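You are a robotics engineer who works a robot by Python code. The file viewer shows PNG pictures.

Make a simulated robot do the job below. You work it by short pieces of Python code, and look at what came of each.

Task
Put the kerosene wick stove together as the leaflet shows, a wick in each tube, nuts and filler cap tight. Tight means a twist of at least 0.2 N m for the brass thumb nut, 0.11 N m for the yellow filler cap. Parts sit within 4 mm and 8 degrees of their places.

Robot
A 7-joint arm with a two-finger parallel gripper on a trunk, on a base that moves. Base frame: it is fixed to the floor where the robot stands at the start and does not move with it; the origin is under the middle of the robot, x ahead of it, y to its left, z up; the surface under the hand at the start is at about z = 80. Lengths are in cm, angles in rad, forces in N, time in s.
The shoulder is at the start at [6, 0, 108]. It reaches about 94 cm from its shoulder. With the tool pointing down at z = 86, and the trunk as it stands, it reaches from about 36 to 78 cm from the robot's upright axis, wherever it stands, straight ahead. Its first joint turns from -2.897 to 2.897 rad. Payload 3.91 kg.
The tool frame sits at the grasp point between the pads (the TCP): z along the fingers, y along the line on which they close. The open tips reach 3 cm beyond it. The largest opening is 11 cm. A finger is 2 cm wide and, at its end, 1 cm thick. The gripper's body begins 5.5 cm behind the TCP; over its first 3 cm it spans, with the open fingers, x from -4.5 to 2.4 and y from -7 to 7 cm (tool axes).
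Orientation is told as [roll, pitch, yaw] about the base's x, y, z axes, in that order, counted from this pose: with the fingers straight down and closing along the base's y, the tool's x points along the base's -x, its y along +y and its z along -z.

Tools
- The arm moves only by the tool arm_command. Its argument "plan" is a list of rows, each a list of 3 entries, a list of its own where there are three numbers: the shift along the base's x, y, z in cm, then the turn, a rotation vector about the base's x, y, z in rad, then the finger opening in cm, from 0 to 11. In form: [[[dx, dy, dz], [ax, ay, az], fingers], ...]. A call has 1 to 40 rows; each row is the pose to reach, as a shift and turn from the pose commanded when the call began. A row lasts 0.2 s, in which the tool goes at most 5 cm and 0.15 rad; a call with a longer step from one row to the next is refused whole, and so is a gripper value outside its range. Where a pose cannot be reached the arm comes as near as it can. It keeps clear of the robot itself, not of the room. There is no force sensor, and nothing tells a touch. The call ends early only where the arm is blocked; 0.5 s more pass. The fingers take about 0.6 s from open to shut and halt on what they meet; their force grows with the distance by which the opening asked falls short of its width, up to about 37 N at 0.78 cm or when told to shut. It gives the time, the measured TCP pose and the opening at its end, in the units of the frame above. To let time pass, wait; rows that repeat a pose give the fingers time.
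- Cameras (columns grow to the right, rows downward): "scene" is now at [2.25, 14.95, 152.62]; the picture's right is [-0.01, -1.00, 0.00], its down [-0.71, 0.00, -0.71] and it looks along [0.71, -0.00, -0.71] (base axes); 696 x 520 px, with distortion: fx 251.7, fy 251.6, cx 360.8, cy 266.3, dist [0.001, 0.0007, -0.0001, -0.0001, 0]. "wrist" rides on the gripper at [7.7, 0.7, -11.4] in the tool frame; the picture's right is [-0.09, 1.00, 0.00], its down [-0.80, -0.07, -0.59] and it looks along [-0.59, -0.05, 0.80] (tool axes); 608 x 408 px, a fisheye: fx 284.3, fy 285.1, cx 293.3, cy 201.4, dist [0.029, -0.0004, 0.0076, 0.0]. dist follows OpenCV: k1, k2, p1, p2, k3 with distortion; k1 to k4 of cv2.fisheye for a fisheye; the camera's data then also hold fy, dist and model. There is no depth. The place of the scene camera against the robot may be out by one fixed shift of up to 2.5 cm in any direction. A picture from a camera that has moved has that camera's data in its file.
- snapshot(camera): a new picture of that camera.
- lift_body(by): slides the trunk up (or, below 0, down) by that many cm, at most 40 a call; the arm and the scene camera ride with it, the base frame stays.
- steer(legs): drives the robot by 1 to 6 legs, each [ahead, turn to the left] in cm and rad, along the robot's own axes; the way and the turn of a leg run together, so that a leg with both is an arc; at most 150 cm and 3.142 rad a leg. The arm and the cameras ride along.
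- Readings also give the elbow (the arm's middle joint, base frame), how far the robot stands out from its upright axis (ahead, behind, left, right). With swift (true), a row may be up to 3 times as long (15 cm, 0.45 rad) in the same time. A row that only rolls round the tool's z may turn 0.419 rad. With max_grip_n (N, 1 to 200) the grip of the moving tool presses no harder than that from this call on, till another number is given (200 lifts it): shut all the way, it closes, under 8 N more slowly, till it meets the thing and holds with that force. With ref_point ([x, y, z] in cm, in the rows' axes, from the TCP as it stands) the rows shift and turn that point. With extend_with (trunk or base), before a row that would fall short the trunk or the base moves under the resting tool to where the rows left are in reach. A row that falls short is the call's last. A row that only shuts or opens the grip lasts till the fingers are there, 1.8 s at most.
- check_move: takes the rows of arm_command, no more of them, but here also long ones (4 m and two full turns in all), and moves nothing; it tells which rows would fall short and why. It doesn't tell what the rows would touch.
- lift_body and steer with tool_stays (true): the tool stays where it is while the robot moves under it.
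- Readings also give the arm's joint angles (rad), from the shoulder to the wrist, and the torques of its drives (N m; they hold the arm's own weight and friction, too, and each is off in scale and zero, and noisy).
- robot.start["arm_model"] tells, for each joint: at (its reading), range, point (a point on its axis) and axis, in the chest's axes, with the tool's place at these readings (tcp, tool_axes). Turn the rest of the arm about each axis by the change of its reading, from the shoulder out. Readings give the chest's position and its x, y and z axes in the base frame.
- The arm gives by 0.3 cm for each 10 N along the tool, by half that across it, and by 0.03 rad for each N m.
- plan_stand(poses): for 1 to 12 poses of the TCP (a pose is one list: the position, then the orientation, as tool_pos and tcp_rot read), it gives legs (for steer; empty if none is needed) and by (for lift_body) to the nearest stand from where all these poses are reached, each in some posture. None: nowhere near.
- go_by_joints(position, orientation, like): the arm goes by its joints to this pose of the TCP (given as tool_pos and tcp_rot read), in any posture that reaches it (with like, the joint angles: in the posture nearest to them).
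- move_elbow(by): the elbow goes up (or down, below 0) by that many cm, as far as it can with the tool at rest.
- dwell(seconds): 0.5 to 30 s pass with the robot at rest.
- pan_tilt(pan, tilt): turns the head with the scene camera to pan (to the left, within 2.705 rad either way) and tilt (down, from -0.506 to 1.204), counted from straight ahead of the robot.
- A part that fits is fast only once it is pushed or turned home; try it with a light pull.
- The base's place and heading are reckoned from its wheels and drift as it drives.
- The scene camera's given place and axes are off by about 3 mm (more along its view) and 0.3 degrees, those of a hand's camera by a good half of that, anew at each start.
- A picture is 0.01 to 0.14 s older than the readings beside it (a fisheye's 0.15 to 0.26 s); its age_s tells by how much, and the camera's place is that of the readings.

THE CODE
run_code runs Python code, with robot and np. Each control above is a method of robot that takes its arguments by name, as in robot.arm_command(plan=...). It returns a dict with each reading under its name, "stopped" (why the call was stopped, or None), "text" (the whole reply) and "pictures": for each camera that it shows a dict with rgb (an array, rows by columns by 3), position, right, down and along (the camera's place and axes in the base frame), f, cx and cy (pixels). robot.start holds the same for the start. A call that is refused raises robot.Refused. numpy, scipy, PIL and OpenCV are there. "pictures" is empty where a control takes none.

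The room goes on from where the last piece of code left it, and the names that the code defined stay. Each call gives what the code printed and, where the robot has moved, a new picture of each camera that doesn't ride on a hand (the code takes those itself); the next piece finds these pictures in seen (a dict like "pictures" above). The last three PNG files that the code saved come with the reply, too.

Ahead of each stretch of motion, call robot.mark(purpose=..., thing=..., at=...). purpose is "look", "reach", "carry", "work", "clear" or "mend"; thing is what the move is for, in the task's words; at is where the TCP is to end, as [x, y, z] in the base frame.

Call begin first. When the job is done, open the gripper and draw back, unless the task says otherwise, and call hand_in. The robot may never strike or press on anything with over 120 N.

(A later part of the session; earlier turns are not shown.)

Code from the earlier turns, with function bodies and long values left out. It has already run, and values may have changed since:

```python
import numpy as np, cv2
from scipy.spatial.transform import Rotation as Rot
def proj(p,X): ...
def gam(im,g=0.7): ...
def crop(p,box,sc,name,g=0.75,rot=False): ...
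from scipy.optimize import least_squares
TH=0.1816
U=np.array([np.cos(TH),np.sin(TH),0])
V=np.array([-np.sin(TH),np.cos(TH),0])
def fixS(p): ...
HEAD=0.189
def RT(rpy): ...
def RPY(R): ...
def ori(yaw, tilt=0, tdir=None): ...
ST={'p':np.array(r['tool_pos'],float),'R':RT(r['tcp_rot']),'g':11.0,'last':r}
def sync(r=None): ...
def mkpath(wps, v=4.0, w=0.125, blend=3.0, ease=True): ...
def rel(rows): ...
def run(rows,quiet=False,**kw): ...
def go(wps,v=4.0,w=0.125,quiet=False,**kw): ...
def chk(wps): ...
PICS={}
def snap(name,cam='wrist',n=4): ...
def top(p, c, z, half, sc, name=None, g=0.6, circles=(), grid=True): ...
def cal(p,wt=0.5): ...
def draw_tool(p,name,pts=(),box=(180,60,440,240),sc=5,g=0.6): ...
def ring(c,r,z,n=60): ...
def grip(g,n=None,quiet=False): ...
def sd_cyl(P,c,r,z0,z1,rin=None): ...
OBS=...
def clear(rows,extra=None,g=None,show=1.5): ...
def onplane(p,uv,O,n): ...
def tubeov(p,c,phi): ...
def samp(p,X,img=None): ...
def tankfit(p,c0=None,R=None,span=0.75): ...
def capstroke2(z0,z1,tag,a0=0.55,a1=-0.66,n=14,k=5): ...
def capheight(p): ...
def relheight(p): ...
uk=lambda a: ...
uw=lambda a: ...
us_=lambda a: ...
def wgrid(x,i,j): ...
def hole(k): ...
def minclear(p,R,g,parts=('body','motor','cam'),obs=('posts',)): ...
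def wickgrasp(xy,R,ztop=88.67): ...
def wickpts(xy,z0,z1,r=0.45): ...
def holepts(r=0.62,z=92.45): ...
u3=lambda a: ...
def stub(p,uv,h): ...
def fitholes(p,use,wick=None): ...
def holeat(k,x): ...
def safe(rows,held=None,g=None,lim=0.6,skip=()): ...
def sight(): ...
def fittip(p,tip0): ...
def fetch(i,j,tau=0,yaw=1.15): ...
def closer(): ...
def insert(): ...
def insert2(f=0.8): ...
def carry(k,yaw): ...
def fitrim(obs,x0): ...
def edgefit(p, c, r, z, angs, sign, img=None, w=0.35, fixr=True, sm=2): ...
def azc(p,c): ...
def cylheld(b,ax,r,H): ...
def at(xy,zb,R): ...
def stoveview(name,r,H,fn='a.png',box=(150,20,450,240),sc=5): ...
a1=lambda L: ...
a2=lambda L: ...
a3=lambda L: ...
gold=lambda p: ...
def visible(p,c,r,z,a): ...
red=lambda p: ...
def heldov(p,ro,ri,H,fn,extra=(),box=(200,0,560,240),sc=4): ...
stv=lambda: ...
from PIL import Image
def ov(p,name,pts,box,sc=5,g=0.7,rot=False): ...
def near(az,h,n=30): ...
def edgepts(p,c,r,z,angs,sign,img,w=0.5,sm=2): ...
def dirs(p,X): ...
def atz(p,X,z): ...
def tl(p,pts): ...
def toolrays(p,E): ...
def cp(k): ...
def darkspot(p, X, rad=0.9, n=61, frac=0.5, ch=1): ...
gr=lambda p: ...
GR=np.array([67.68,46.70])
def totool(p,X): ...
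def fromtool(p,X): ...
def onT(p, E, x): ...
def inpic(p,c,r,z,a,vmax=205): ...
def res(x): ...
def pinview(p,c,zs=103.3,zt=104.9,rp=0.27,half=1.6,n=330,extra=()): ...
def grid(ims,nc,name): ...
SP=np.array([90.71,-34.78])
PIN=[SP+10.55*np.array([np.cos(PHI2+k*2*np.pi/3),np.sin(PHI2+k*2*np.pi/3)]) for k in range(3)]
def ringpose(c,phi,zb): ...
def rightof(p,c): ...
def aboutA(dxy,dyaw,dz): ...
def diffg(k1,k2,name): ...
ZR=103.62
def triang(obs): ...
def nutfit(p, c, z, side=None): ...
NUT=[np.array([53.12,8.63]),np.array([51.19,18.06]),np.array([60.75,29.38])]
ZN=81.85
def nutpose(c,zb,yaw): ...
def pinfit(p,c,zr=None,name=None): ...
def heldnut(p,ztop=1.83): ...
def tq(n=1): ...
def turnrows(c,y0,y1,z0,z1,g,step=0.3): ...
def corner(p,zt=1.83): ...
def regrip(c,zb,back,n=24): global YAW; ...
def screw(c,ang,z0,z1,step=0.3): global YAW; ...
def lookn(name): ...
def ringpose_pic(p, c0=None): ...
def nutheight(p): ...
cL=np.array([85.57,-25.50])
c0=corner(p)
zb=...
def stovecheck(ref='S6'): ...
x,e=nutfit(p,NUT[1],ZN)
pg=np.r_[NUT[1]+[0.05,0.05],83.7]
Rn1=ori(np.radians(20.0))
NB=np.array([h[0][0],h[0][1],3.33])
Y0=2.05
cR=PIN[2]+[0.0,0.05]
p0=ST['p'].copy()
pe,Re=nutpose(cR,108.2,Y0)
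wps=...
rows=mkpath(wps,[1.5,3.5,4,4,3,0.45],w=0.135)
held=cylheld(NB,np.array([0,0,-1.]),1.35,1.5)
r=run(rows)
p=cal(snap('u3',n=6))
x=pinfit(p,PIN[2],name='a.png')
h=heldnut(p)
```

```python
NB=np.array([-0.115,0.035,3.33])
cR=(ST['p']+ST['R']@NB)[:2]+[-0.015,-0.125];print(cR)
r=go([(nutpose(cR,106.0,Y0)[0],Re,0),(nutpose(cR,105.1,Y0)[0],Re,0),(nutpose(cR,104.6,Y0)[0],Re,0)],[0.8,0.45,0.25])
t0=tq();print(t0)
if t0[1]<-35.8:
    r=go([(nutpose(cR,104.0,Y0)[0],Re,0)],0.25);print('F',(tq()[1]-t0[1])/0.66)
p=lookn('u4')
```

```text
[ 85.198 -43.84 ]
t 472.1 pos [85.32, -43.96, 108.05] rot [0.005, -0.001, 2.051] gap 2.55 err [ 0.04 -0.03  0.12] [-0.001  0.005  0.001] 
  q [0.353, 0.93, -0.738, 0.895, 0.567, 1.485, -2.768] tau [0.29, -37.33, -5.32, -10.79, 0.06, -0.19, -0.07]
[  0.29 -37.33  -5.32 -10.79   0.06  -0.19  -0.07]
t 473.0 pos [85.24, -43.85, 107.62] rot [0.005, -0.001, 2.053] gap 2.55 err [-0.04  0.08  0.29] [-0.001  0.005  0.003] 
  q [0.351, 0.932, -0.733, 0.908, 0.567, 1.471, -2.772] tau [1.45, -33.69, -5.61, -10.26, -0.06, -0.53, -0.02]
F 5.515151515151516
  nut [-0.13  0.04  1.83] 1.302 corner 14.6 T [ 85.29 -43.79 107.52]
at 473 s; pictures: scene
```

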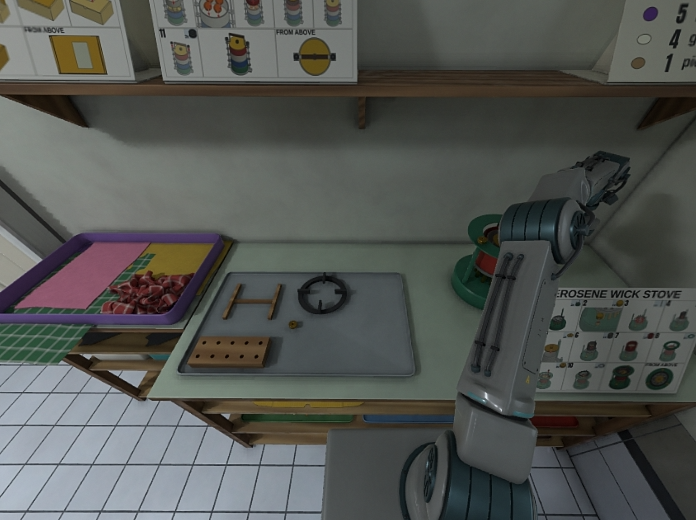

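```python
robot.mark(purpose='work',thing='brass thumb nut',at=[float(cR[0]),float(cR[1]),107.0])
cR=cR+[0,0.05];YAW=Y0;ST_=np.radians(330)
r=screw(cR,ST_,104.08,103.98);p=lookn('u5')
NB=np.array([-0.03,0.0,3.33])
r=regrip(cR,104.08,ST_);p=lookn('u6')
r=screw(cR,ST_,104.06,103.95);p=lookn('u7');print(stovecheck('S7'))
crop(p,(200,40,400,220),4,'b.png',0.6,True)
```

```text
t 477.7 pos [85.38, -43.96, 107.31] rot [0.003, 0.0, 2.571] gap 2.55 err [ 0.07 -0.14  0.  ] [-0.003  0.002 -0.003] 
  q [0.19, 1.196, -1.463, 0.918, 1.204, 1.712, 2.787] tau [0.23, -33.98, -8.08, -4.4, 0.08, 0.12, -0.03]
  nut [-0.12  0.01  1.83] 1.302 corner 14.1 T [ 85.27 -43.89 107.38]
t 483.0 pos [85.26, -43.89, 107.5] rot [0.004, 0.0, 2.053] gap 2.54 err [ 0.05 -0.07  0.09] [-0.002  0.004  0.003] 
  q [0.339, 0.932, -0.75, 0.922, 0.579, 1.464, -2.779] tau [0.54, -35.88, -5.44, -10.87, -0.04, -0.04, -0.05]
  nut [-0.06  0.03  1.83] 1.306 corner 15.1 T [ 85.25 -43.82 107.4 ]
t 487.7 pos [85.19, -43.82, 107.28] rot [0.004, -0.002, 2.571] gap 2.54 err [-0.03 -0.01  0.  ] [-0.002  0.004 -0.003] 
  q [0.187, 1.201, -1.47, 0.927, 1.21, 1.714, 2.782] tau [0.21, -37.16, -8.95, -5.05, 0.19, -0.15, -0.03]
  nut [-0.06  0.01  1.83] 1.302 corner 15.7 T [ 85.15 -43.75 107.26]
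[(0.1, 0.8, 0.53), (5.0, -5.0, 0.11)]
at 488 s; pictures: scene, b.png
```

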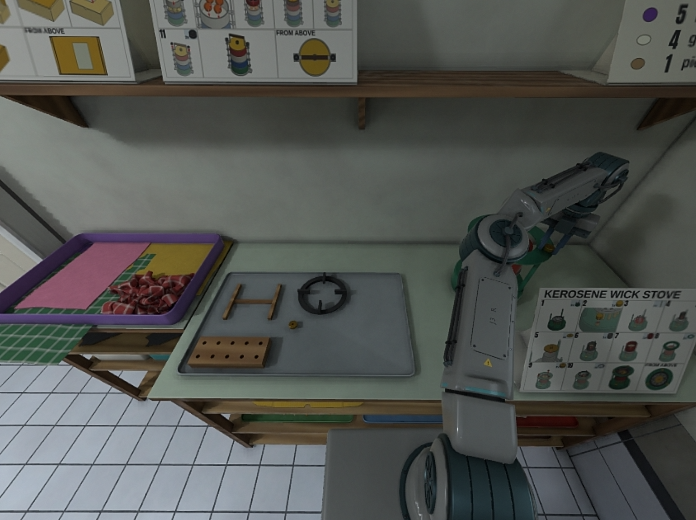

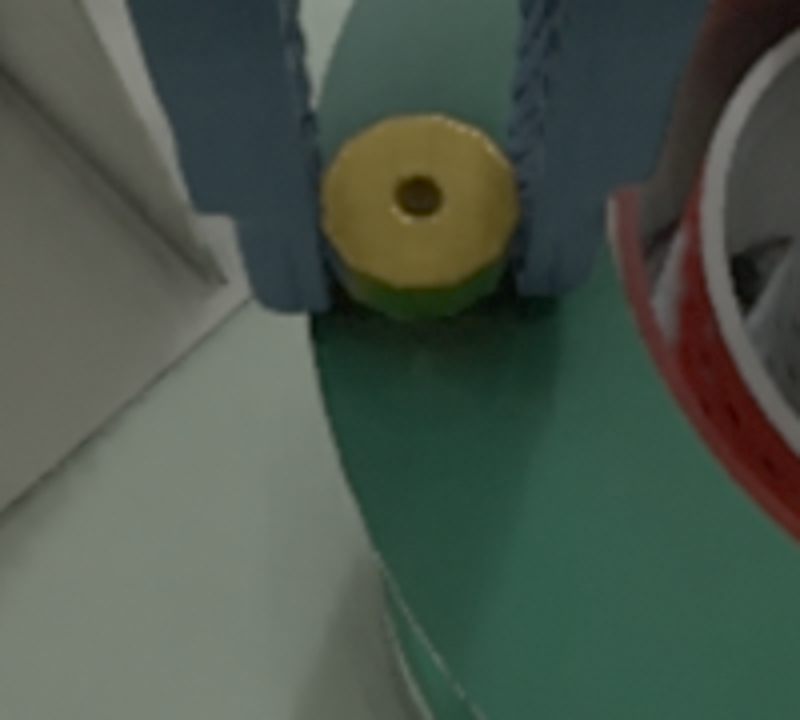

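```python
r=regrip(cR,103.95,ST_);p=lookn('u8')
r=screw(cR,ST_,103.94,103.83);p=lookn('u9')
if r['joint torques'][6]<0.06:
    r=regrip(cR,103.83,ST_);p=lookn('u10')
    r=screw(cR,ST_,103.82,103.71);p=lookn('u11')
crop(p,(200,40,400,220),4,'b.png',0.6,True)
```

```text
t 492.7 pos [85.16, -43.92, 107.43] rot [0.004, 0.0, 2.055] gap 2.53 err [-0.05 -0.1   0.15] [-0.002  0.004  0.005] 
  q [0.347, 0.927, -0.728, 0.92, 0.562, 1.461, -2.773] tau [0.17, -36.61, -5.68, -10.82, 0.01, -0.08, -0.01]
  nut [-0.03  0.04  1.83] 1.302 corner 14.6 T [ 85.2  -43.85 107.38]
t 497.4 pos [85.22, -44.01, 107.12] rot [0.003, 0.0, 2.569] gap 2.55 err [-0.   -0.2  -0.04] [-0.003  0.002 -0.005] 
  q [0.185, 1.197, -1.468, 0.927, 1.208, 1.712, 2.784] tau [-0.2, -36.81, -8.85, -4.37, 0.03, -0.08, 0.0]
  nut [-0.04  0.02  1.83] 1.294 corner 14.6 T [ 85.21 -43.87 107.2 ]
t 502.4 pos [85.25, -44.02, 107.1] rot [0.003, -0.002, 2.053] gap 2.54 err [ 0.04 -0.2  -0.06] [0.    0.004 0.003] 
  q [0.337, 0.937, -0.761, 0.922, 0.59, 1.466, -2.786] tau [0.36, -36.27, -5.38, -11.1, -0.01, 0.01, -0.01]
  nut [-0.07  0.04  1.83] 1.305 corner 14.2 T [ 85.2  -43.89 107.18]
t 507.0 pos [85.41, -43.9, 107.15] rot [0.003, 0.0, 2.569] gap 2.54 err [ 0.19 -0.09  0.11] [-0.003  0.002 -0.005] 
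  q [0.187, 1.199, -1.466, 0.929, 1.208, 1.71, 2.782] tau [0.4, -34.31, -8.27, -4.24, 0.09, 0.11, -0.01]
  nut [-0.07  0.01  1.83] 1.301 corner 14.1 T [ 85.29 -43.83 107.13]
at 507 s; pictures: scene, b.png
```

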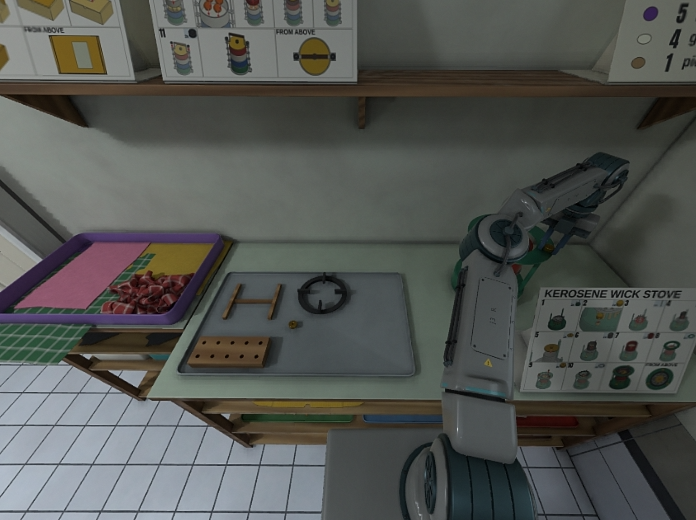

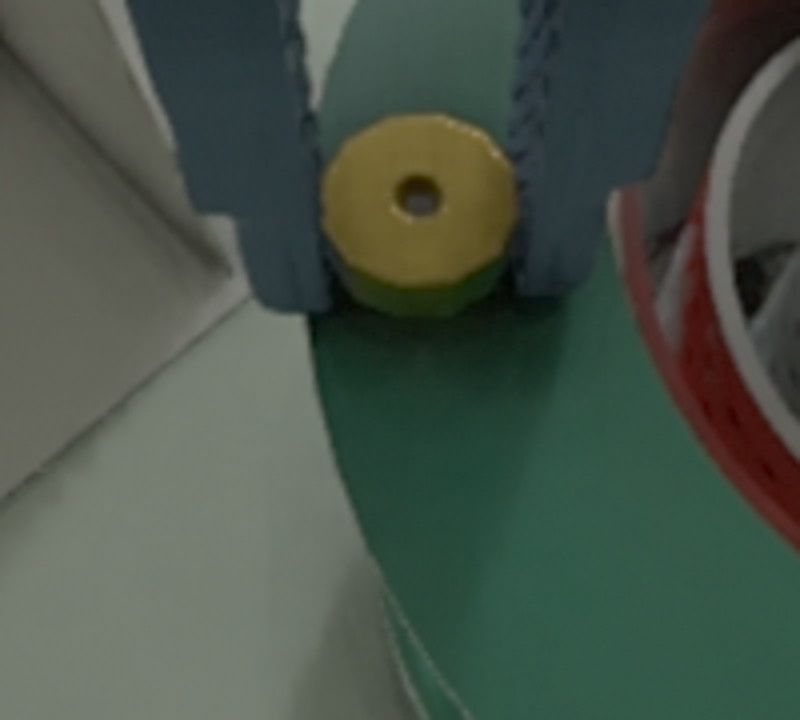

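```python
def finish(c,zb,back,first,tag,base=-0.04):
    r=regrip(c,zb,back);p=lookn(tag+'a');c0=corner(p);tot=0;a=first;zb-=0.02
    while True:
        r=screw(c,a,zb,zb-0.02*a,0.25 if a>0.3 else 0.07);zb-=0.02*a;tot+=a
        p=lookn(tag+'b');t=r['joint torques'][6]-base;sl=(corner(p)-c0+15)%30-15
        ey=(RPY(RT(r['tcp_rot'])@ST['R'].T@RT([0,0,0]))[2])
        print('   turned',round(tot,2),'twist',round(t,2),'slip',round(sl,1))
        if t>0.31 or sl>4 or sl<-6: break
        a=0.45 if t<0.08 else float(np.clip((0.36-t)/0.45,0.12,0.4))
        if tot+a>back+0.1: print('end of stroke');break
    return r,p
r,p=finish(cR,103.73,np.radians(210),2.15,'u12')
crop(p,(200,40,400,220),4,'b.png',0.6,True)
```

```text
t 511.1 pos [85.37, -43.92, 107.12] rot [0.006, 0.0, -0.047] gap 2.55 err [ 0.2  -0.13  0.06] [ 0.006 -0.    -0.003] 
  q [0.248, 1.026, -1.058, 0.93, 0.845, 1.546, -0.787] tau [-0.38, -35.54, -6.27, -8.86, 0.21, 0.46, 0.0]
  nut [-0.18  0.02  1.83] 1.313 corner 14.5 T [ 85.24 -43.84 107.07]
t 513.6 pos [85.31, -43.95, 107.07] rot [0.002, 0.001, -2.197] gap 2.55 err [ 0.09 -0.18  0.07] [-0.    -0.002 -0.003] 
  q [0.194, 1.145, -1.346, 0.932, 1.1, 1.651, 1.286] tau [0.6, -38.38, -8.16, -5.51, -0.06, -0.23, 0.01]
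  nut [-0.16  0.01  1.83] 1.295 corner 14.0 T [ 85.29 -43.83 107.01]
   turned 2.15 twist 0.05 slip -0.5
t 514.5 pos [85.31, -43.99, 107.07] rot [0.003, 0.002, -2.635] gap 2.56 err [ 0.09 -0.21  0.08] [-0.002 -0.003  0.009] 
  q [0.192, 1.154, -1.365, 0.934, 1.119, 1.66, 1.721] tau [0.72, -35.43, -9.26, -4.19, -0.09, 0.13, 0.19]
  nut [-0.16  0.01  1.83] 1.32 corner 16.0 T [ 85.24 -43.89 107.04]
   turned 2.6 twist 0.23 slip 1.5
t 515.9 pos [85.23, -43.84, 107.06] rot [0.0, 0.0, -2.925] gap 2.61 err [ 0.   -0.06  0.08] [0.    0.    0.008] 
  q [0.19, 1.173, -1.405, 0.932, 1.157, 1.679, 2.002] tau [0.59, -36.19, -9.29, -5.07, 0.16, -0.08, 0.09]
  nut [-0.07  0.01  1.83] 1.332 corner 2.7 T [ 85.19 -43.79 107.01]
   turned 2.89 twist 0.13 slip -11.8
at 516 s; pictures: scene, b.png
```

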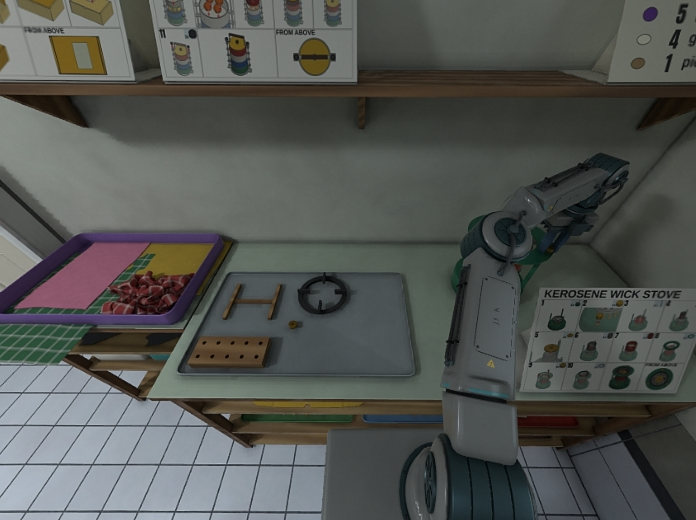

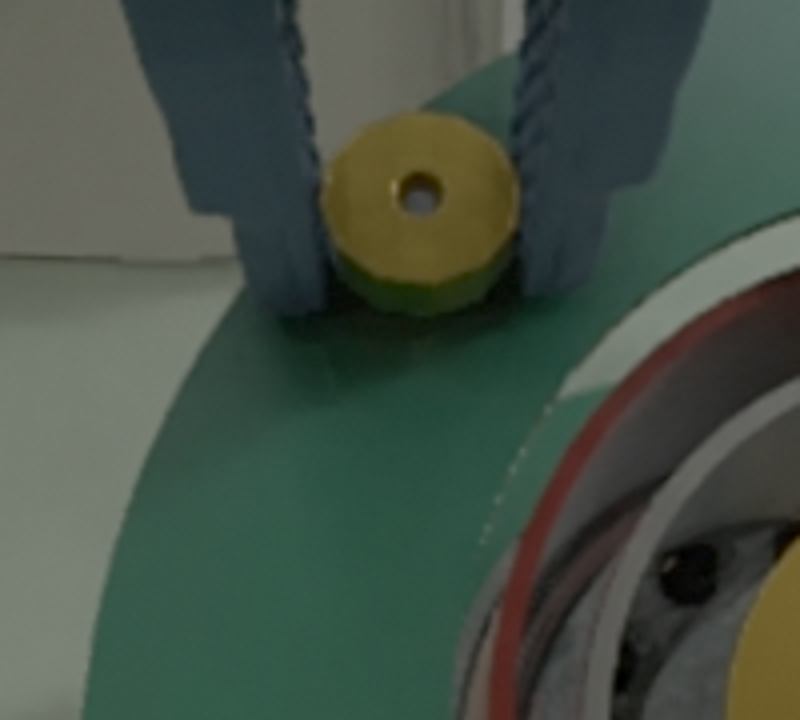

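```python
zb=ST['p'][2]-3.33
r=screw(cR,0.2,zb,zb,0.1);r=grip(0,31);p=lookn('u13');c0=corner(p)
for i in range(4):
    r=screw(cR,0.08,zb,zb,0.05);p=lookn('u14');t=r['joint torques'][6]+0.03;sl=(corner(p)-c0+15)%30-15
    print('   twist',round(t,2),'slip',round(sl,1))
    if t>0.34 or sl>4: break
```

```text
t 516.9 pos [85.23, -43.84, 107.03] rot [0.0, 0.0, -3.124] gap 2.56 err [ 0.   -0.05  0.05] [0.    0.    0.009] 
  q [0.187, 1.176, -1.412, 0.935, 1.162, 1.681, 2.197] tau [0.51, -36.35, -9.3, -4.03, 0.05, -0.01, 0.14]
t 517.3 pos [85.23, -43.84, 107.03] rot [0.0, 0.0, -3.126] gap 2.51 err [ 0.   -0.05  0.05] [0.    0.    0.007] 
  q [0.188, 1.176, -1.412, 0.935, 1.162, 1.681, 2.201] tau [0.17, -36.31, -9.23, -4.42, 0.1, -0.14, 0.17]
  nut [-0.08  0.01  1.83] 1.332 corner 14.4 T [ 85.2  -43.76 107.  ]
t 518.2 pos [85.28, -43.84, 107.03] rot [0.0, 0.004, 3.089] gap 2.52 err [ 0.05 -0.05  0.05] [-0.    -0.004  0.019] 
  q [0.188, 1.178, -1.414, 0.932, 1.164, 1.682, 2.271] tau [0.77, -35.8, -9.29, -4.81, 0.12, -0.03, 0.28]
  nut [-0.12  0.01  1.83] 1.328 corner 16.0 T [ 85.26 -43.73 107.  ]
   twist 0.31 slip 1.6
t 519.0 pos [85.21, -43.84, 107.03] rot [-0.003, 0.005, 3.004] gap 2.53 err [-0.02 -0.05  0.05] [ 0.002 -0.005  0.014] 
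  q [0.187, 1.178, -1.417, 0.939, 1.168, 1.682, 2.354] tau [0.86, -36.78, -9.52, -3.99, -0.15, 0.05, 0.28]
  nut [-0.11  0.    1.83] 1.326 corner 19.6 T [ 85.14 -43.79 107.04]
   twist 0.31 slip 5.2
at 519 s; pictures: scene
```

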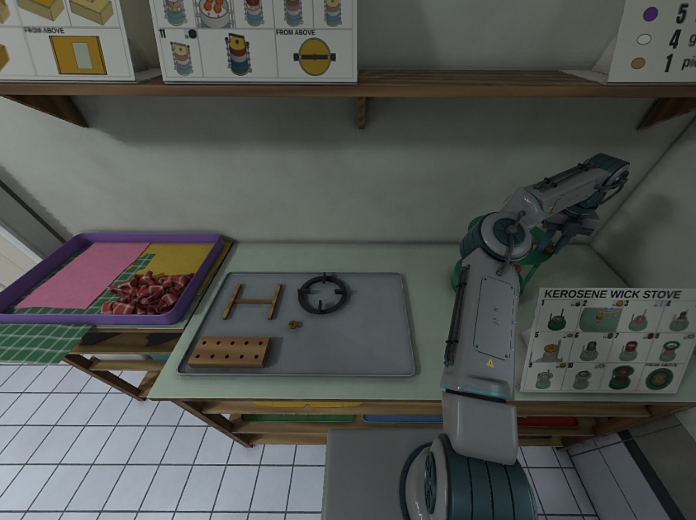

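```python
p0=ST['p'].copy()
robot.mark(purpose='clear',thing='brass thumb nut',at=[float(p0[0]),float(p0[1]),111.0])
grip(4.0,quiet=True)
OBS['nutR']=lambda P: sd_cyl(P,PIN[2],1.35,103.6,105.1)
Rn2=ori(np.radians(-17))
go([(p0+[0,0,4.5],None,4.2)],2.0)
wps=[(np.array([78,-26,112.5]),ori(-2.4),4.2),(np.array([69,0,108.]),ori(-1.35),4.2),(np.r_[NUT[2]+[1,-2.5],94],ori(-0.4),4.2),(np.r_[NUT[2],90],Rn2,4.2),(np.r_[NUT[2],87],Rn2,4.2)]
rows=mkpath(wps,[4,4,4,2.5,0.9],w=0.135);clear(rows,show=5)
print(robot.check_move(plan=rel(rows))['text'])
robot.mark(purpose='reach',thing='brass thumb nut',at=[float(NUT[2][0]),float(NUT[2][1]),83.7])
r=run(rows)
p=cal(snap('v1'));PICS['v1']=p
x,e=nutfit(p,NUT[2],ZN);print(x[:3],np.degrees(x[3]),e,p['T'],ST['p'])
draw_tool(p,'b.png',[(ring(NUT[2],1.33,ZN,24),'red')],box=(0,0,608,250),sc=2)
print([(k,np.round(q['position']),np.round(q['along'],2)) for k,q in PICS.items() if q['rgb'].shape[1]!=608])
```

```text
t 521.3 pos [85.25, -43.84, 111.57] rot [-0.001, 0.001, 2.993] gap 4.18 err [ 0.02 -0.05  0.09] [ 0.001 -0.001  0.003] 
  q [0.234, 1.138, -1.443, 0.817, 1.168, 1.772, 2.416] tau [0.4, -36.53, -7.99, -4.39, 0.11, -0.08, -0.06]
29 rows {('finger', 'nutR'): (3.43, 0), ('finger', 'posts'): (3.65, 0), ('finger', 'table'): (3.7, 28), ('finger', 'gring'): (4.91, 0)}
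every row is in reach
t 527.6 pos [60.52, 29.29, 86.98] rot [0.002, -0.003, -0.302] gap 4.18 err [-0.23 -0.09 -0.02] [ 0.001 -0.003 -0.005] 
  q [-1.358, 1.112, -1.025, 1.623, 1.07, 1.058, 0.487] tau [0.38, -31.93, -9.79, -6.38, 0.1, -0.03, 0.02]
[60.734 29.337  1.296] 27.755330794178303 0.004878469931798413 [60.565 29.322 87.067] [60.75 29.38 87.  ]
[('S2', array([ 20.,  -1., 153.]), array([ 0.69,  0.13, -0.71])), ('S3', array([ 20.,  -1., 153.]), array([ 0.69,  0.13, -0.71])), ('S4', array([ 20.,  -1., 153.]), array([ 0.69,  0.13, -0.71])), ('S5', array([ 20.,  -1., 153.]), array([ 0.69,  0.13, -0.71])), ('S6', array([ 20.,  -1., 153.]), array([ 0.69,  0.13, -0.71])), ('S7', array([ 20.,  -1., 153.]), array([ 0.69,  0.13, -0.71])), ('Sx', array([ 20.,  -1., 153.]), array([ 0.69,  0.13, -0.71]))]
at 528 s; pictures: scene, b.png
```

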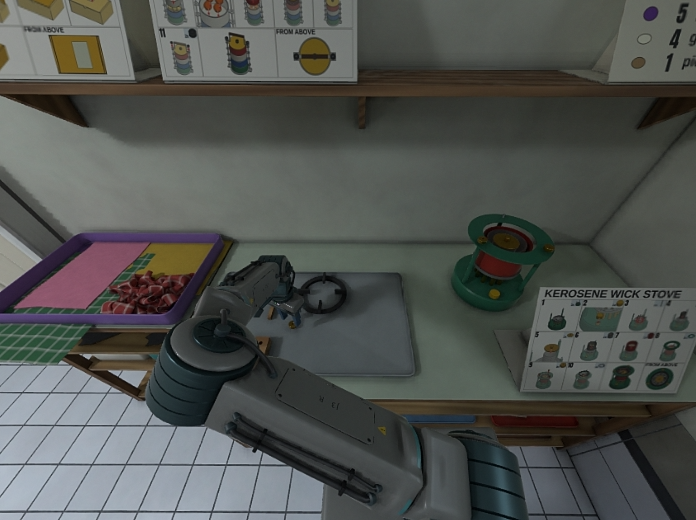

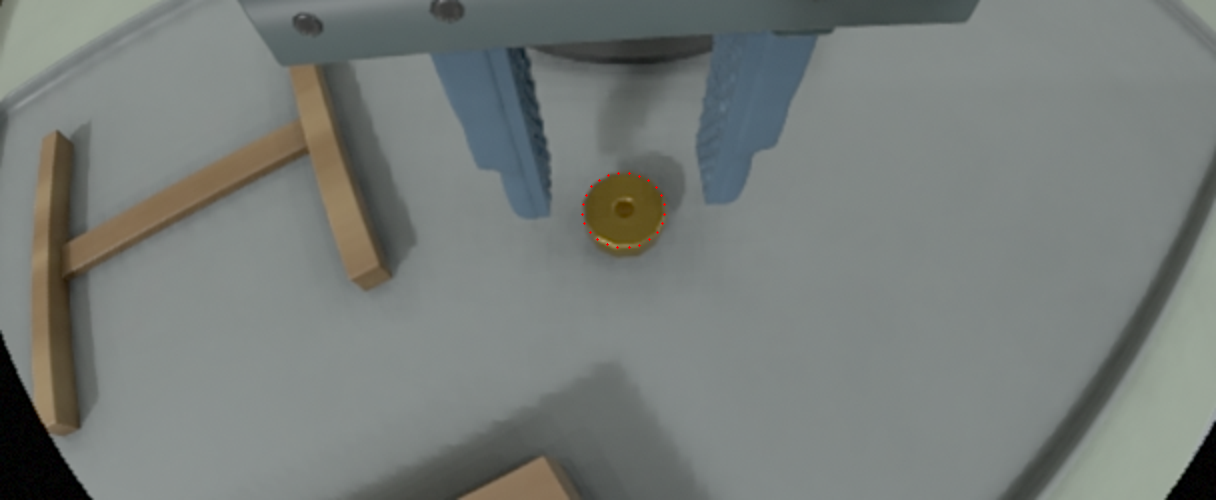

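```python
pg=np.r_[NUT[2]+[0.17,0.0],83.7]
go([(pg+[0,0,1],Rn2,3.8),(pg,Rn2,3.5)],[1.0,0.6],quiet=True)
grip(0,24)
p=cal(snap('v2'));PICS['v2']=p;h=heldnut(p);print(h,p['T'])
p0=ST['p'].copy()
pc=np.r_[(70*U+(-14)*V)[:2],104.0]
wps=[(p0+[0,0,3],Rn2,0),(p0+[1,-5,13],ori(0.2),0),(pc,ori(1.35),0)]
rows=mkpath(wps,[1.5,3.5,4],w=0.135);held=cylheld(NB,np.array([0,0,-1.]),1.35,1.5);clear(rows[1:],extra=held,g=2.55,show=6)
print(robot.check_move(plan=rel(rows))['text'])
robot.mark(purpose='carry',thing='brass thumb nut',at=[float(PIN[0][0]),float(PIN[0][1]),107.5])
r=run(rows);print(r['text'])
S0=robot.start['pictures']['scene'];Image.fromarray(gam(S0['rgb'],0.6)).resize((1392,1040),Image.BICUBIC).save('a.png')
R_=Rot.from_matrix(ori(2.1));print(robot.plan_stand(poses=[[float(PIN[0][0]),float(PIN[0][1]),111.0,0,0,2.1],[float(PIN[0][0]),float(PIN[0][1]),107.0,0,0,-1.0]])['text'])
```

```text
t 530.1 pos [60.96, 29.44, 83.76] rot [0.001, -0.003, -0.302] gap 2.5 err [0.04 0.06 0.06] [ 0.    -0.003 -0.005] 
  q [-1.337, 1.168, -0.993, 1.609, 1.119, 1.025, 0.468] tau [0.4, -32.56, -9.67, -6.42, 0.1, -0.01, -0.03]
(array([0.091, 0.028, 1.83 ]), np.float64(1.3052603556365623), array([0.074, 0.045, 1.83 ])) [60.904 29.364 83.722]
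15 rows {('held', 'table'): (2.01, 0), ('finger', 'table'): (2.34, 0)}
every row is in reach
t 533.8 pos [71.31, -1.22, 103.9] rot [0.004, 0.005, 1.349] gap 2.5 err [-0.07 -0.09 -0.1 ] [-0.004  0.005 -0.001] 
  q [-0.852, 0.536, -0.986, 1.855, 0.513, 1.035, -1.504] tau [0.05, -21.41, -5.77, -10.72, -0.02, 0.06, -0.01]
clock: 533.8
tool_pos: [71.31, -1.22, 103.9]
tcp_rot: [0.004, 0.005, 1.349]
finger_gap: 2.5
joint angles: [-0.852, 0.536, -0.986, 1.855, 0.513, 1.035, -1.504]
joint torques: [0.05, -21.41, -5.77, -10.72, -0.02, 0.06, -0.01]
elbow: [39.86, 1.74, 139.64]
joints allow a turn about the tool's z of: [5.061, -1.745]
trunk travel left (down, up): [-52.5, 8.5]
robot x, y, heading: [19.99, -16.07, 0.189]
stands out: [58.9, 25.6, 25.8, 25.8]
chest position: [20.36, -15.85, 107.93]
chest axes: [[0.9821, 0.1883, -0.0001], [-0.1883, 0.9821, -0.0001], [0.0001, 0.0002, 1.0]]
head pan, tilt: [-0.007, 0.785]
legs: None
by: None
at 534 s; pictures: scene, a.png
```

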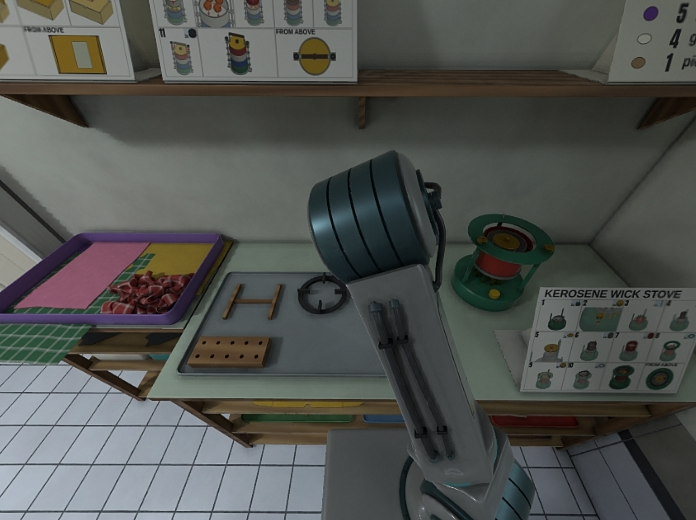

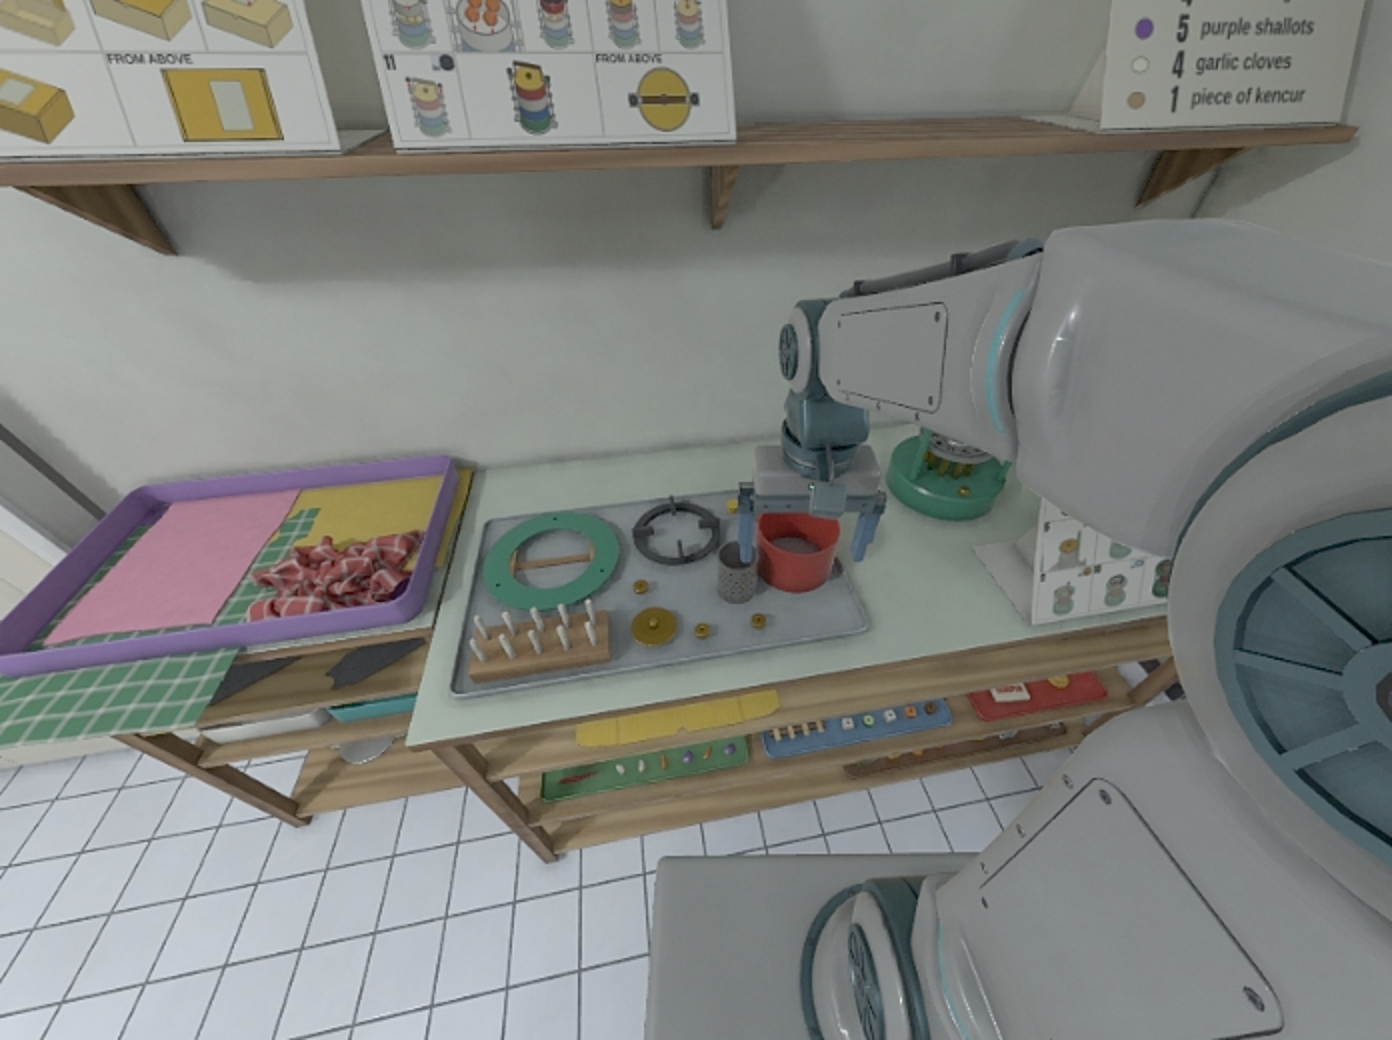

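```python
def uv2(u,v,z): return np.r_[(u*U+v*V)[:2],z]
uf,vf=PIN[0]@U[:2],PIN[0]@V[:2];print(uf,vf)
chk([(np.r_[PIN[0],111.],ori(2.1))])
for du,dv in ((2.3,-20.6),(0,-20.6),(0,-27),(1.5,-24)):
    print(du,dv)
    w=[(uv2(uf-du,vf-dv,111.5-8.5),ori(2.1)),(uv2(uf-du,vf-dv,107.3-8.5),ori(2.1))]+[(uv2(uf-du,vf-dv,107.3-8.5),ori(2.1-a)) for a in (1.9,3.8,5.76)]
    chk(w)
print(robot.plan_stand(poses=[[float(PIN[0][0]),float(PIN[0][1]),108.0,0,0,0.0]])['text'])
S=fixS(snap('S8','scene',6));Image.fromarray(gam(S['rgb'],0.55)).crop((300,330,696,520)).resize((1584,760),Image.BICUBIC).save('a.png')
for nm,px in (('corner',(590,243)),('bracket mid',(362,128)),('bracket right',(640,128))):
    print(nm,[ (round(float(X@U),1),round(float(X@V),1),round(float(X[2]),1)) for X in [onplane(S,px,107.5*U,U)]] if 1 else '')
```

```text
93.26949038838063 -52.72172434406388
would fall short: row 1 (row 1: the arm is stretched; short by 9.6 cm and 0.157 rad; no clear posture reaches the last pose from here; it does with the base 20.0 cm ahead and 0.0 to the left; with extend_with the robot looks for a place from which the rows are in reach)
2.3 -20.6
every row is in reach
0 -20.6
every row is in reach
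0 -27
every row is in reach
1.5 -24
every row is in reach
legs: None
by: None
Traceback (most recent call last):
  File "code161", line 11, in <module>
    print(nm,[ (round(float(X@U),1),round(float(X@V),1),round(float(X[2]),1)) for X in [onplane(S,px,107.5*U,U)]] if 1 else '')
                                                                    ~^^^
IndexError: index 2 is out of bounds for axis 0 with size 1
at 534 s; pictures: scene, a.png
```

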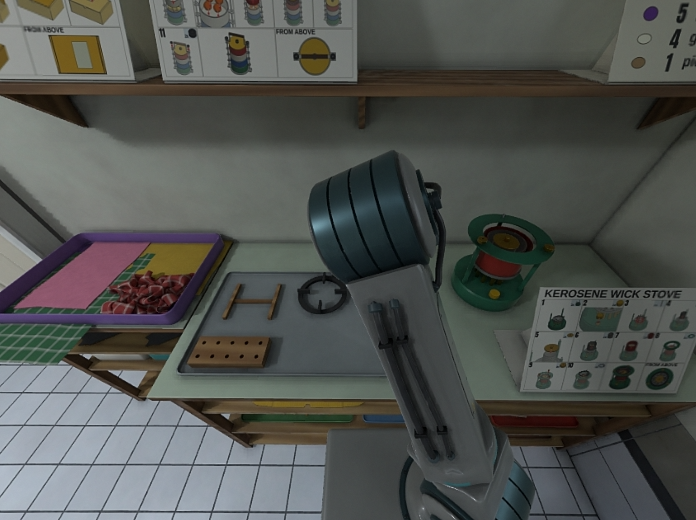

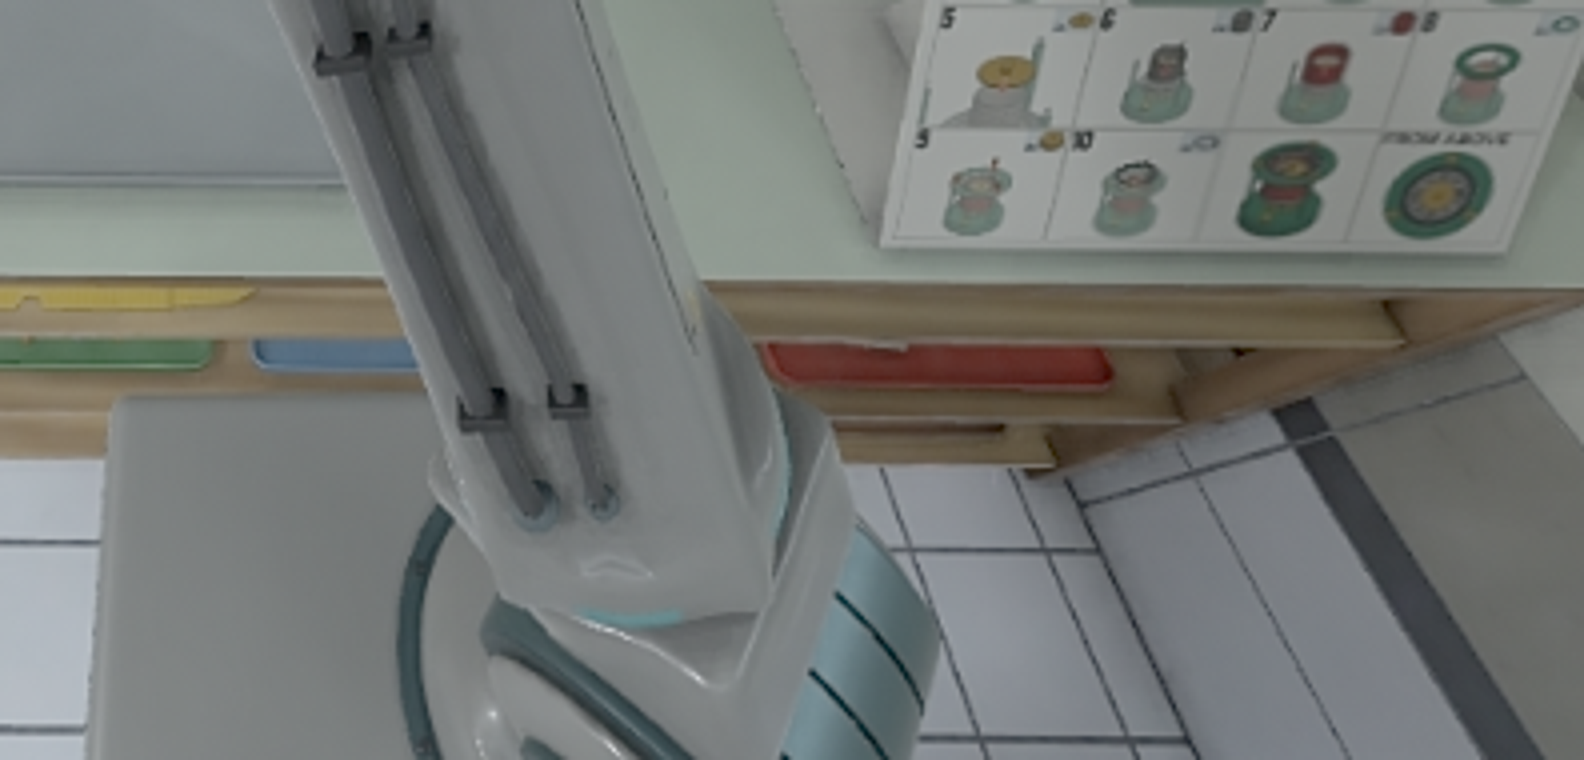

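```python
robot.mark(purpose='look',thing='floor behind the robot',at=[float(v) for v in ST['p']])
r=robot.pan_tilt(pan=-2.3,tilt=1.0);ST['last']=r
B=snap('SB','scene',4)
def foot(u,v,h):
    c=(u*U+v*V)[:2];a=TH+h;e1=np.array([np.cos(a),np.sin(a)]);e2=np.array([-e1[1],e1[0]]);s=np.linspace(-1,1,14)[:,None]
    P=np.concatenate([c+25.6*s*e1+k*25.8*e2 for k in(1,-1)]+[c+25.8*s*e2+k*25.6*e1 for k in(1,-1)]);return np.c_[P,np.zeros(len(P))]
ov(B,'a.png',[(foot(16.8,-19.4,0),'blue'),(foot(-22,-30,0),'red'),(foot(-2,-36,-0.5),'yellow'),(foot(17,-42,0),'green')],(0,0,696,520),2,0.6)
```

```text
at 536 s; pictures: scene, a.png
```

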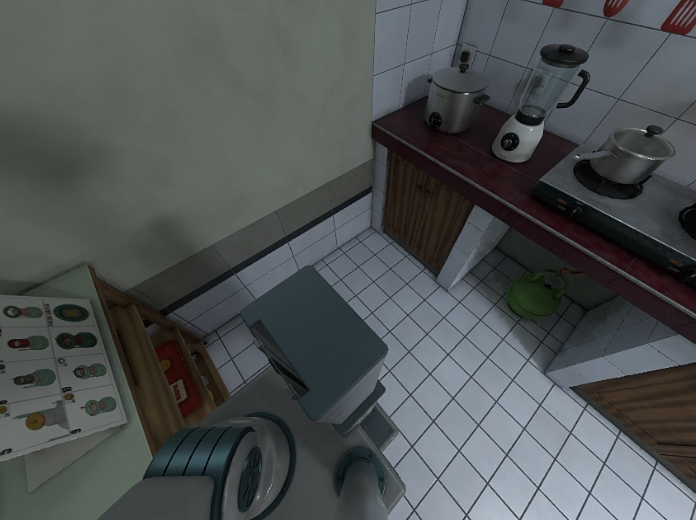

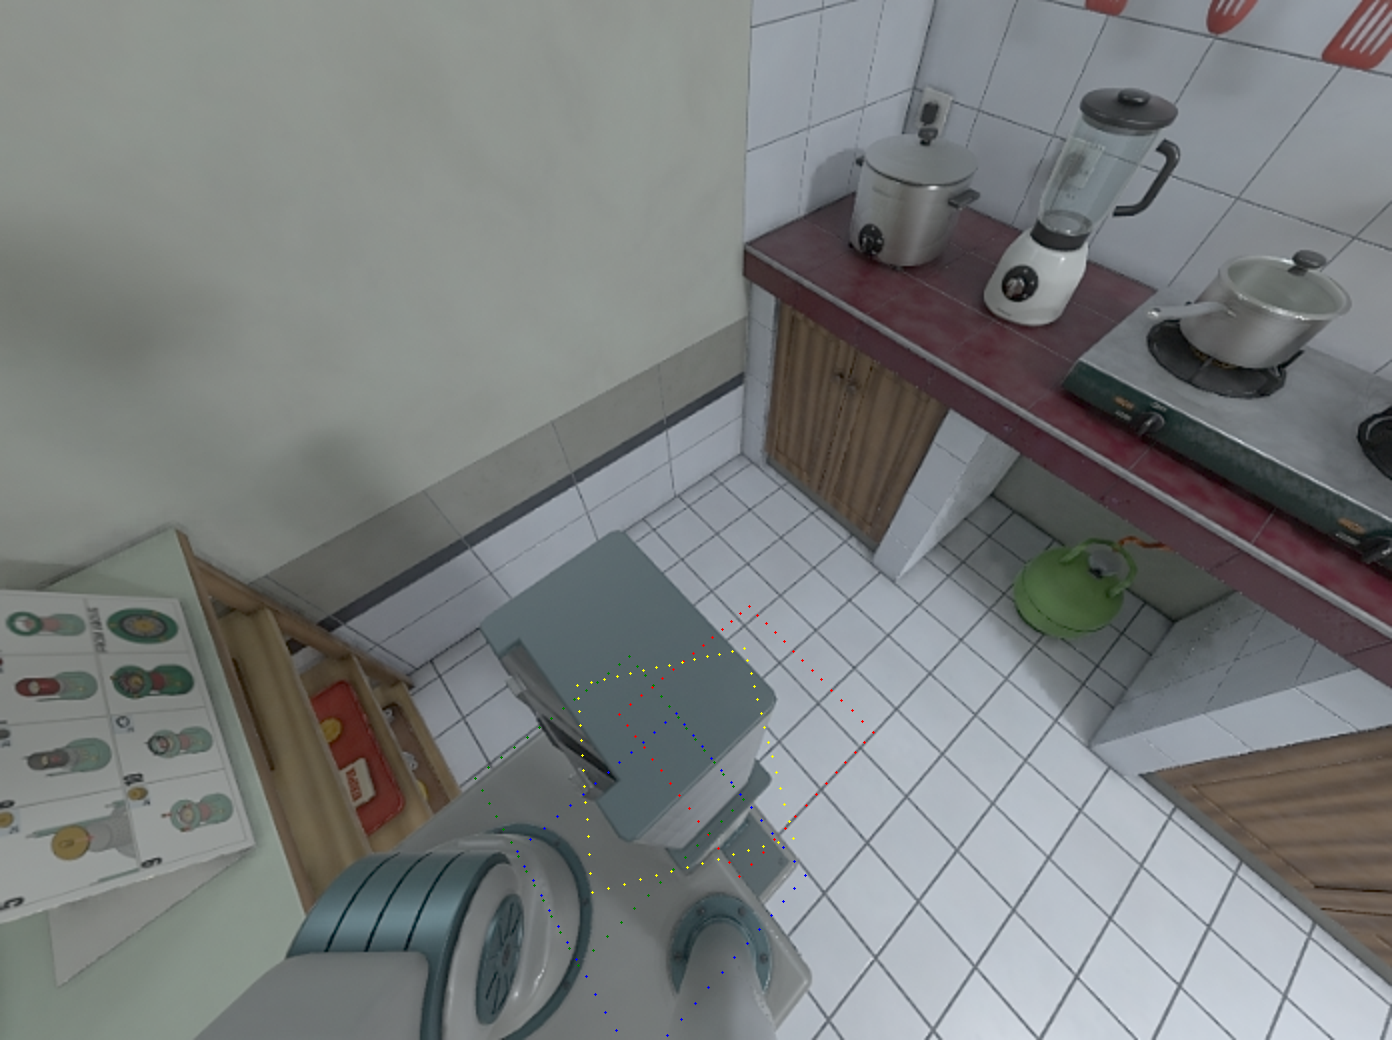

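```python
robot.mark(purpose='carry',thing='brass thumb nut',at=[float(PIN[0][0]),float(PIN[0][1]),107.5])
robot.pan_tilt(pan=0.0,tilt=0.785)
r=robot.lift_body(by=8.4);print(r['tool_pos'],r['stopped'],r['chest position'])
r=robot.steer(legs=[[-21.2,0.52],[-21.2,-0.52],[21.3,-0.527],[21.3,0.52]]);print(r['text']);sync(r)
b=r['robot x, y, heading'];print('u,v',np.array(b[:2])@U[:2],np.array(b[:2])@V[:2],b[2]-TH)
```

```text
[71.35, -1.25, 112.31] None [20.34, -15.86, 116.43]
clock: 547.0
tool_pos: [76.16, -24.73, 112.29]
tcp_rot: [0.0, 0.001, 1.329]
finger_gap: 2.5
joint angles: [-0.845, 0.529, -0.976, 1.861, 0.51, 1.026, -1.508]
joint torques: [0.56, -21.6, -5.63, -10.87, 0.01, 0.02, -0.01]
elbow: [44.32, -21.24, 147.98]
trunk travel left (down, up): [-60.9, 0.1]
robot x, y, heading: [24.98, -38.18, 0.166]
stands out: [58.8, 25.2, 25.8, 25.8]
chest position: [24.9, -38.27, 116.42]
chest axes: [[0.9863, 0.1648, -0.0004], [-0.1648, 0.9863, -0.0002], [0.0004, 0.0002, 1.0]]
head pan, tilt: [0.0, 0.785]
u,v 17.673787155089624 -42.06364282366173 -0.015600000000000003
at 547 s; pictures: scene
```

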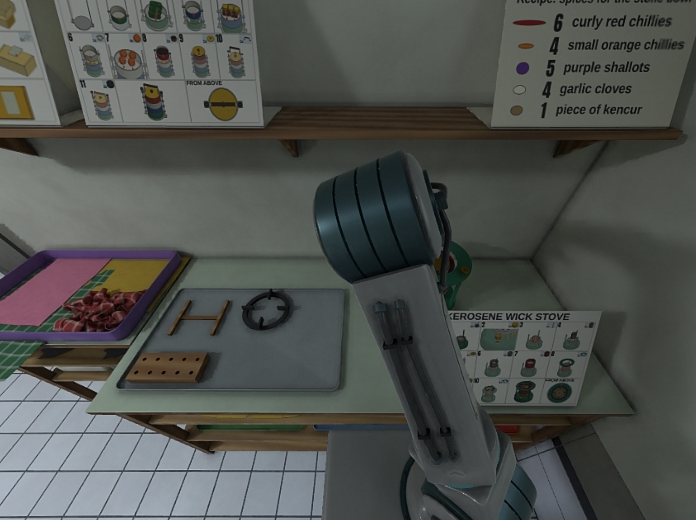

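```python
Sold=fixS(PICS['S7']);HEAD0=HEAD;HEAD=0.166
Snew=fixS(snap('S9','scene',6))
def pick(p,X,name=None): return proj(p,np.array([X]))[0]
def match(X,half=3.0,zs=None):
    A=top(Sold,X,X[2],half,12,None,0.6).astype('float32');Bm=top(Snew,X,X[2],half+3,12,None,0.6).astype('float32')
    m=cv2.matchTemplate(cv2.resize(Bm,None,fx=3,fy=3),cv2.resize(A,None,fx=3,fy=3),cv2.TM_CCOEFF_NORMED);_,mx,_,l=cv2.minMaxLoc(m)
    return np.array([3-l[1]/36,3-l[0]/36]),mx
feat=[(np.r_[(np.array([46.2,32.6,0])+4.2*U+4*V)[:2],83.3],3.5),(np.r_[(np.array([46.2,32.6,0])+4.2*U+17*V)[:2],83.3],3.5),(np.r_[GR+7*V[:2],81.3],4),(np.r_[GR-7*V[:2],81.3],4),(np.array([74,23.5,81.5]),9),(uv2(48,-15.5,81.2),3),(uv2(88,-15.5,81.2),3)]
for X,h in feat: print(X.round(1),match(X,h))
p=cal(snap('v3'));PICS['v3']=p
draw_tool(p,'b.png',[(ring(SP,12.33,ZR),'red'),(ring(SP,7.77,ZR),'red')]+[(ring(PIN[k],0.3,105.0,10),'cyan') for k in range(3)],box=(0,0,608,260),sc=2)
```

```text
[49.6 37.3 83.3] (array([ 0.944, -1.083]), 0.9870558381080627)
[47.3 50.1 83.3] (array([ 1.111, -1.056]), 0.9845353364944458)
[66.4 53.6 81.3] (array([ 1.139, -1.306]), 0.9749982953071594)
[68.9 39.8 81.3] (array([ 0.972, -1.361]), 0.9594830274581909)
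[74.  23.5 81.5] (array([ 0.806, -1.472]), 0.9469290375709534)
[50.  -6.6 81.2] (array([ 0.361, -1.222]), 0.9153176546096802)
[89.4  0.6 81.2] (array([ 0.472, -1.667]), 0.976687490940094)
at 547 s; pictures: b.png
```

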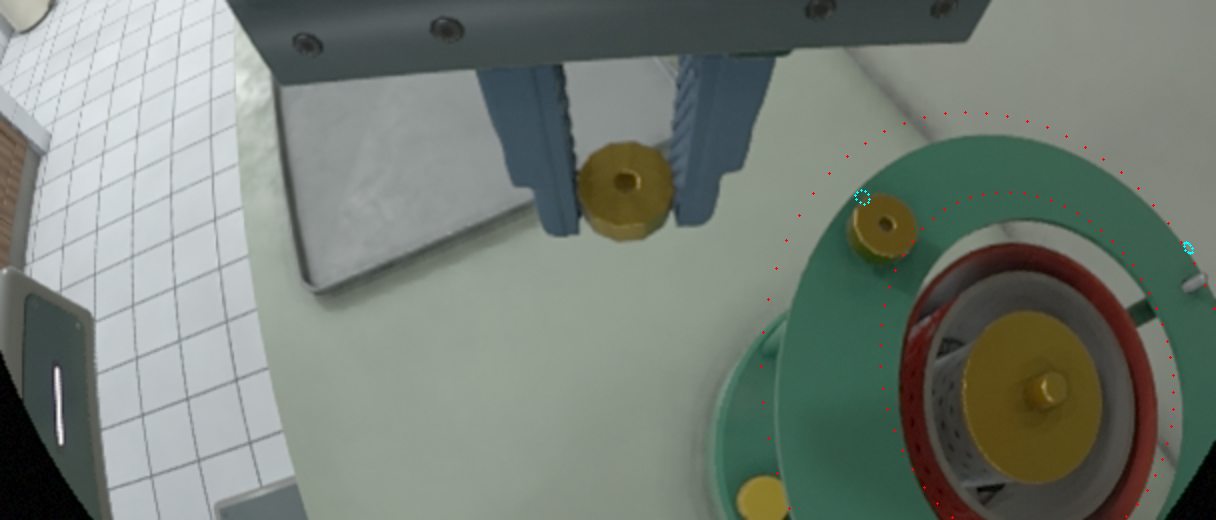

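```python
Xo=np.array([f_[0][:2] for f_ in feat]);D_=np.array([match(*f_)[0] for f_ in feat])
def R2(a): return np.array([[np.cos(a),-np.sin(a)],[np.sin(a),np.cos(a)]])
cS=Xo.mean(0);f=least_squares(lambda x:((Xo-cS)@R2(x[2]).T+cS+x[:2]-Xo-D_).ravel(),[0,0,0]);dr=f.x;print(dr,np.abs(f.fun).max())
o2n=lambda X:(np.array(X)[...,:2]-cS)@R2(dr[2]).T+cS+dr[:2]
print('stove by scene',o2n(SP),[o2n(q) for q in PIN])
p=PICS['v3'];c,z,e,n=ringpose_pic(p,o2n(SP)+[0.5,0]);print('ring by wrist',c,z,e,n,p['age_s'],p['T'])
X,r_=darkspot(p,np.r_[o2n(PIN[1])+[0.6,0],105.1],0.9,ch=0);print('nut L hole',X)
print('far pin',pinfit(p,o2n(PIN[0])+[0.4,0],name='a.png'))
```

```text
[ 0.829 -1.31  -0.013] 0.09392340859620596
stove by scene [ 90.713 -36.438] [array([101.256, -36.805]), array([ 85.759, -27.123]), array([ 85.122, -45.385])]
ring by wrist [ 90.785 -36.312] 103.66027318157336 0.032455605814623034 235 0.228 [ 76.15  -24.698 112.352]
nut L hole [ 85.855 -26.968 105.1  ]
far pin [102.847 -37.02 ]
at 547 s; pictures: a.png
```

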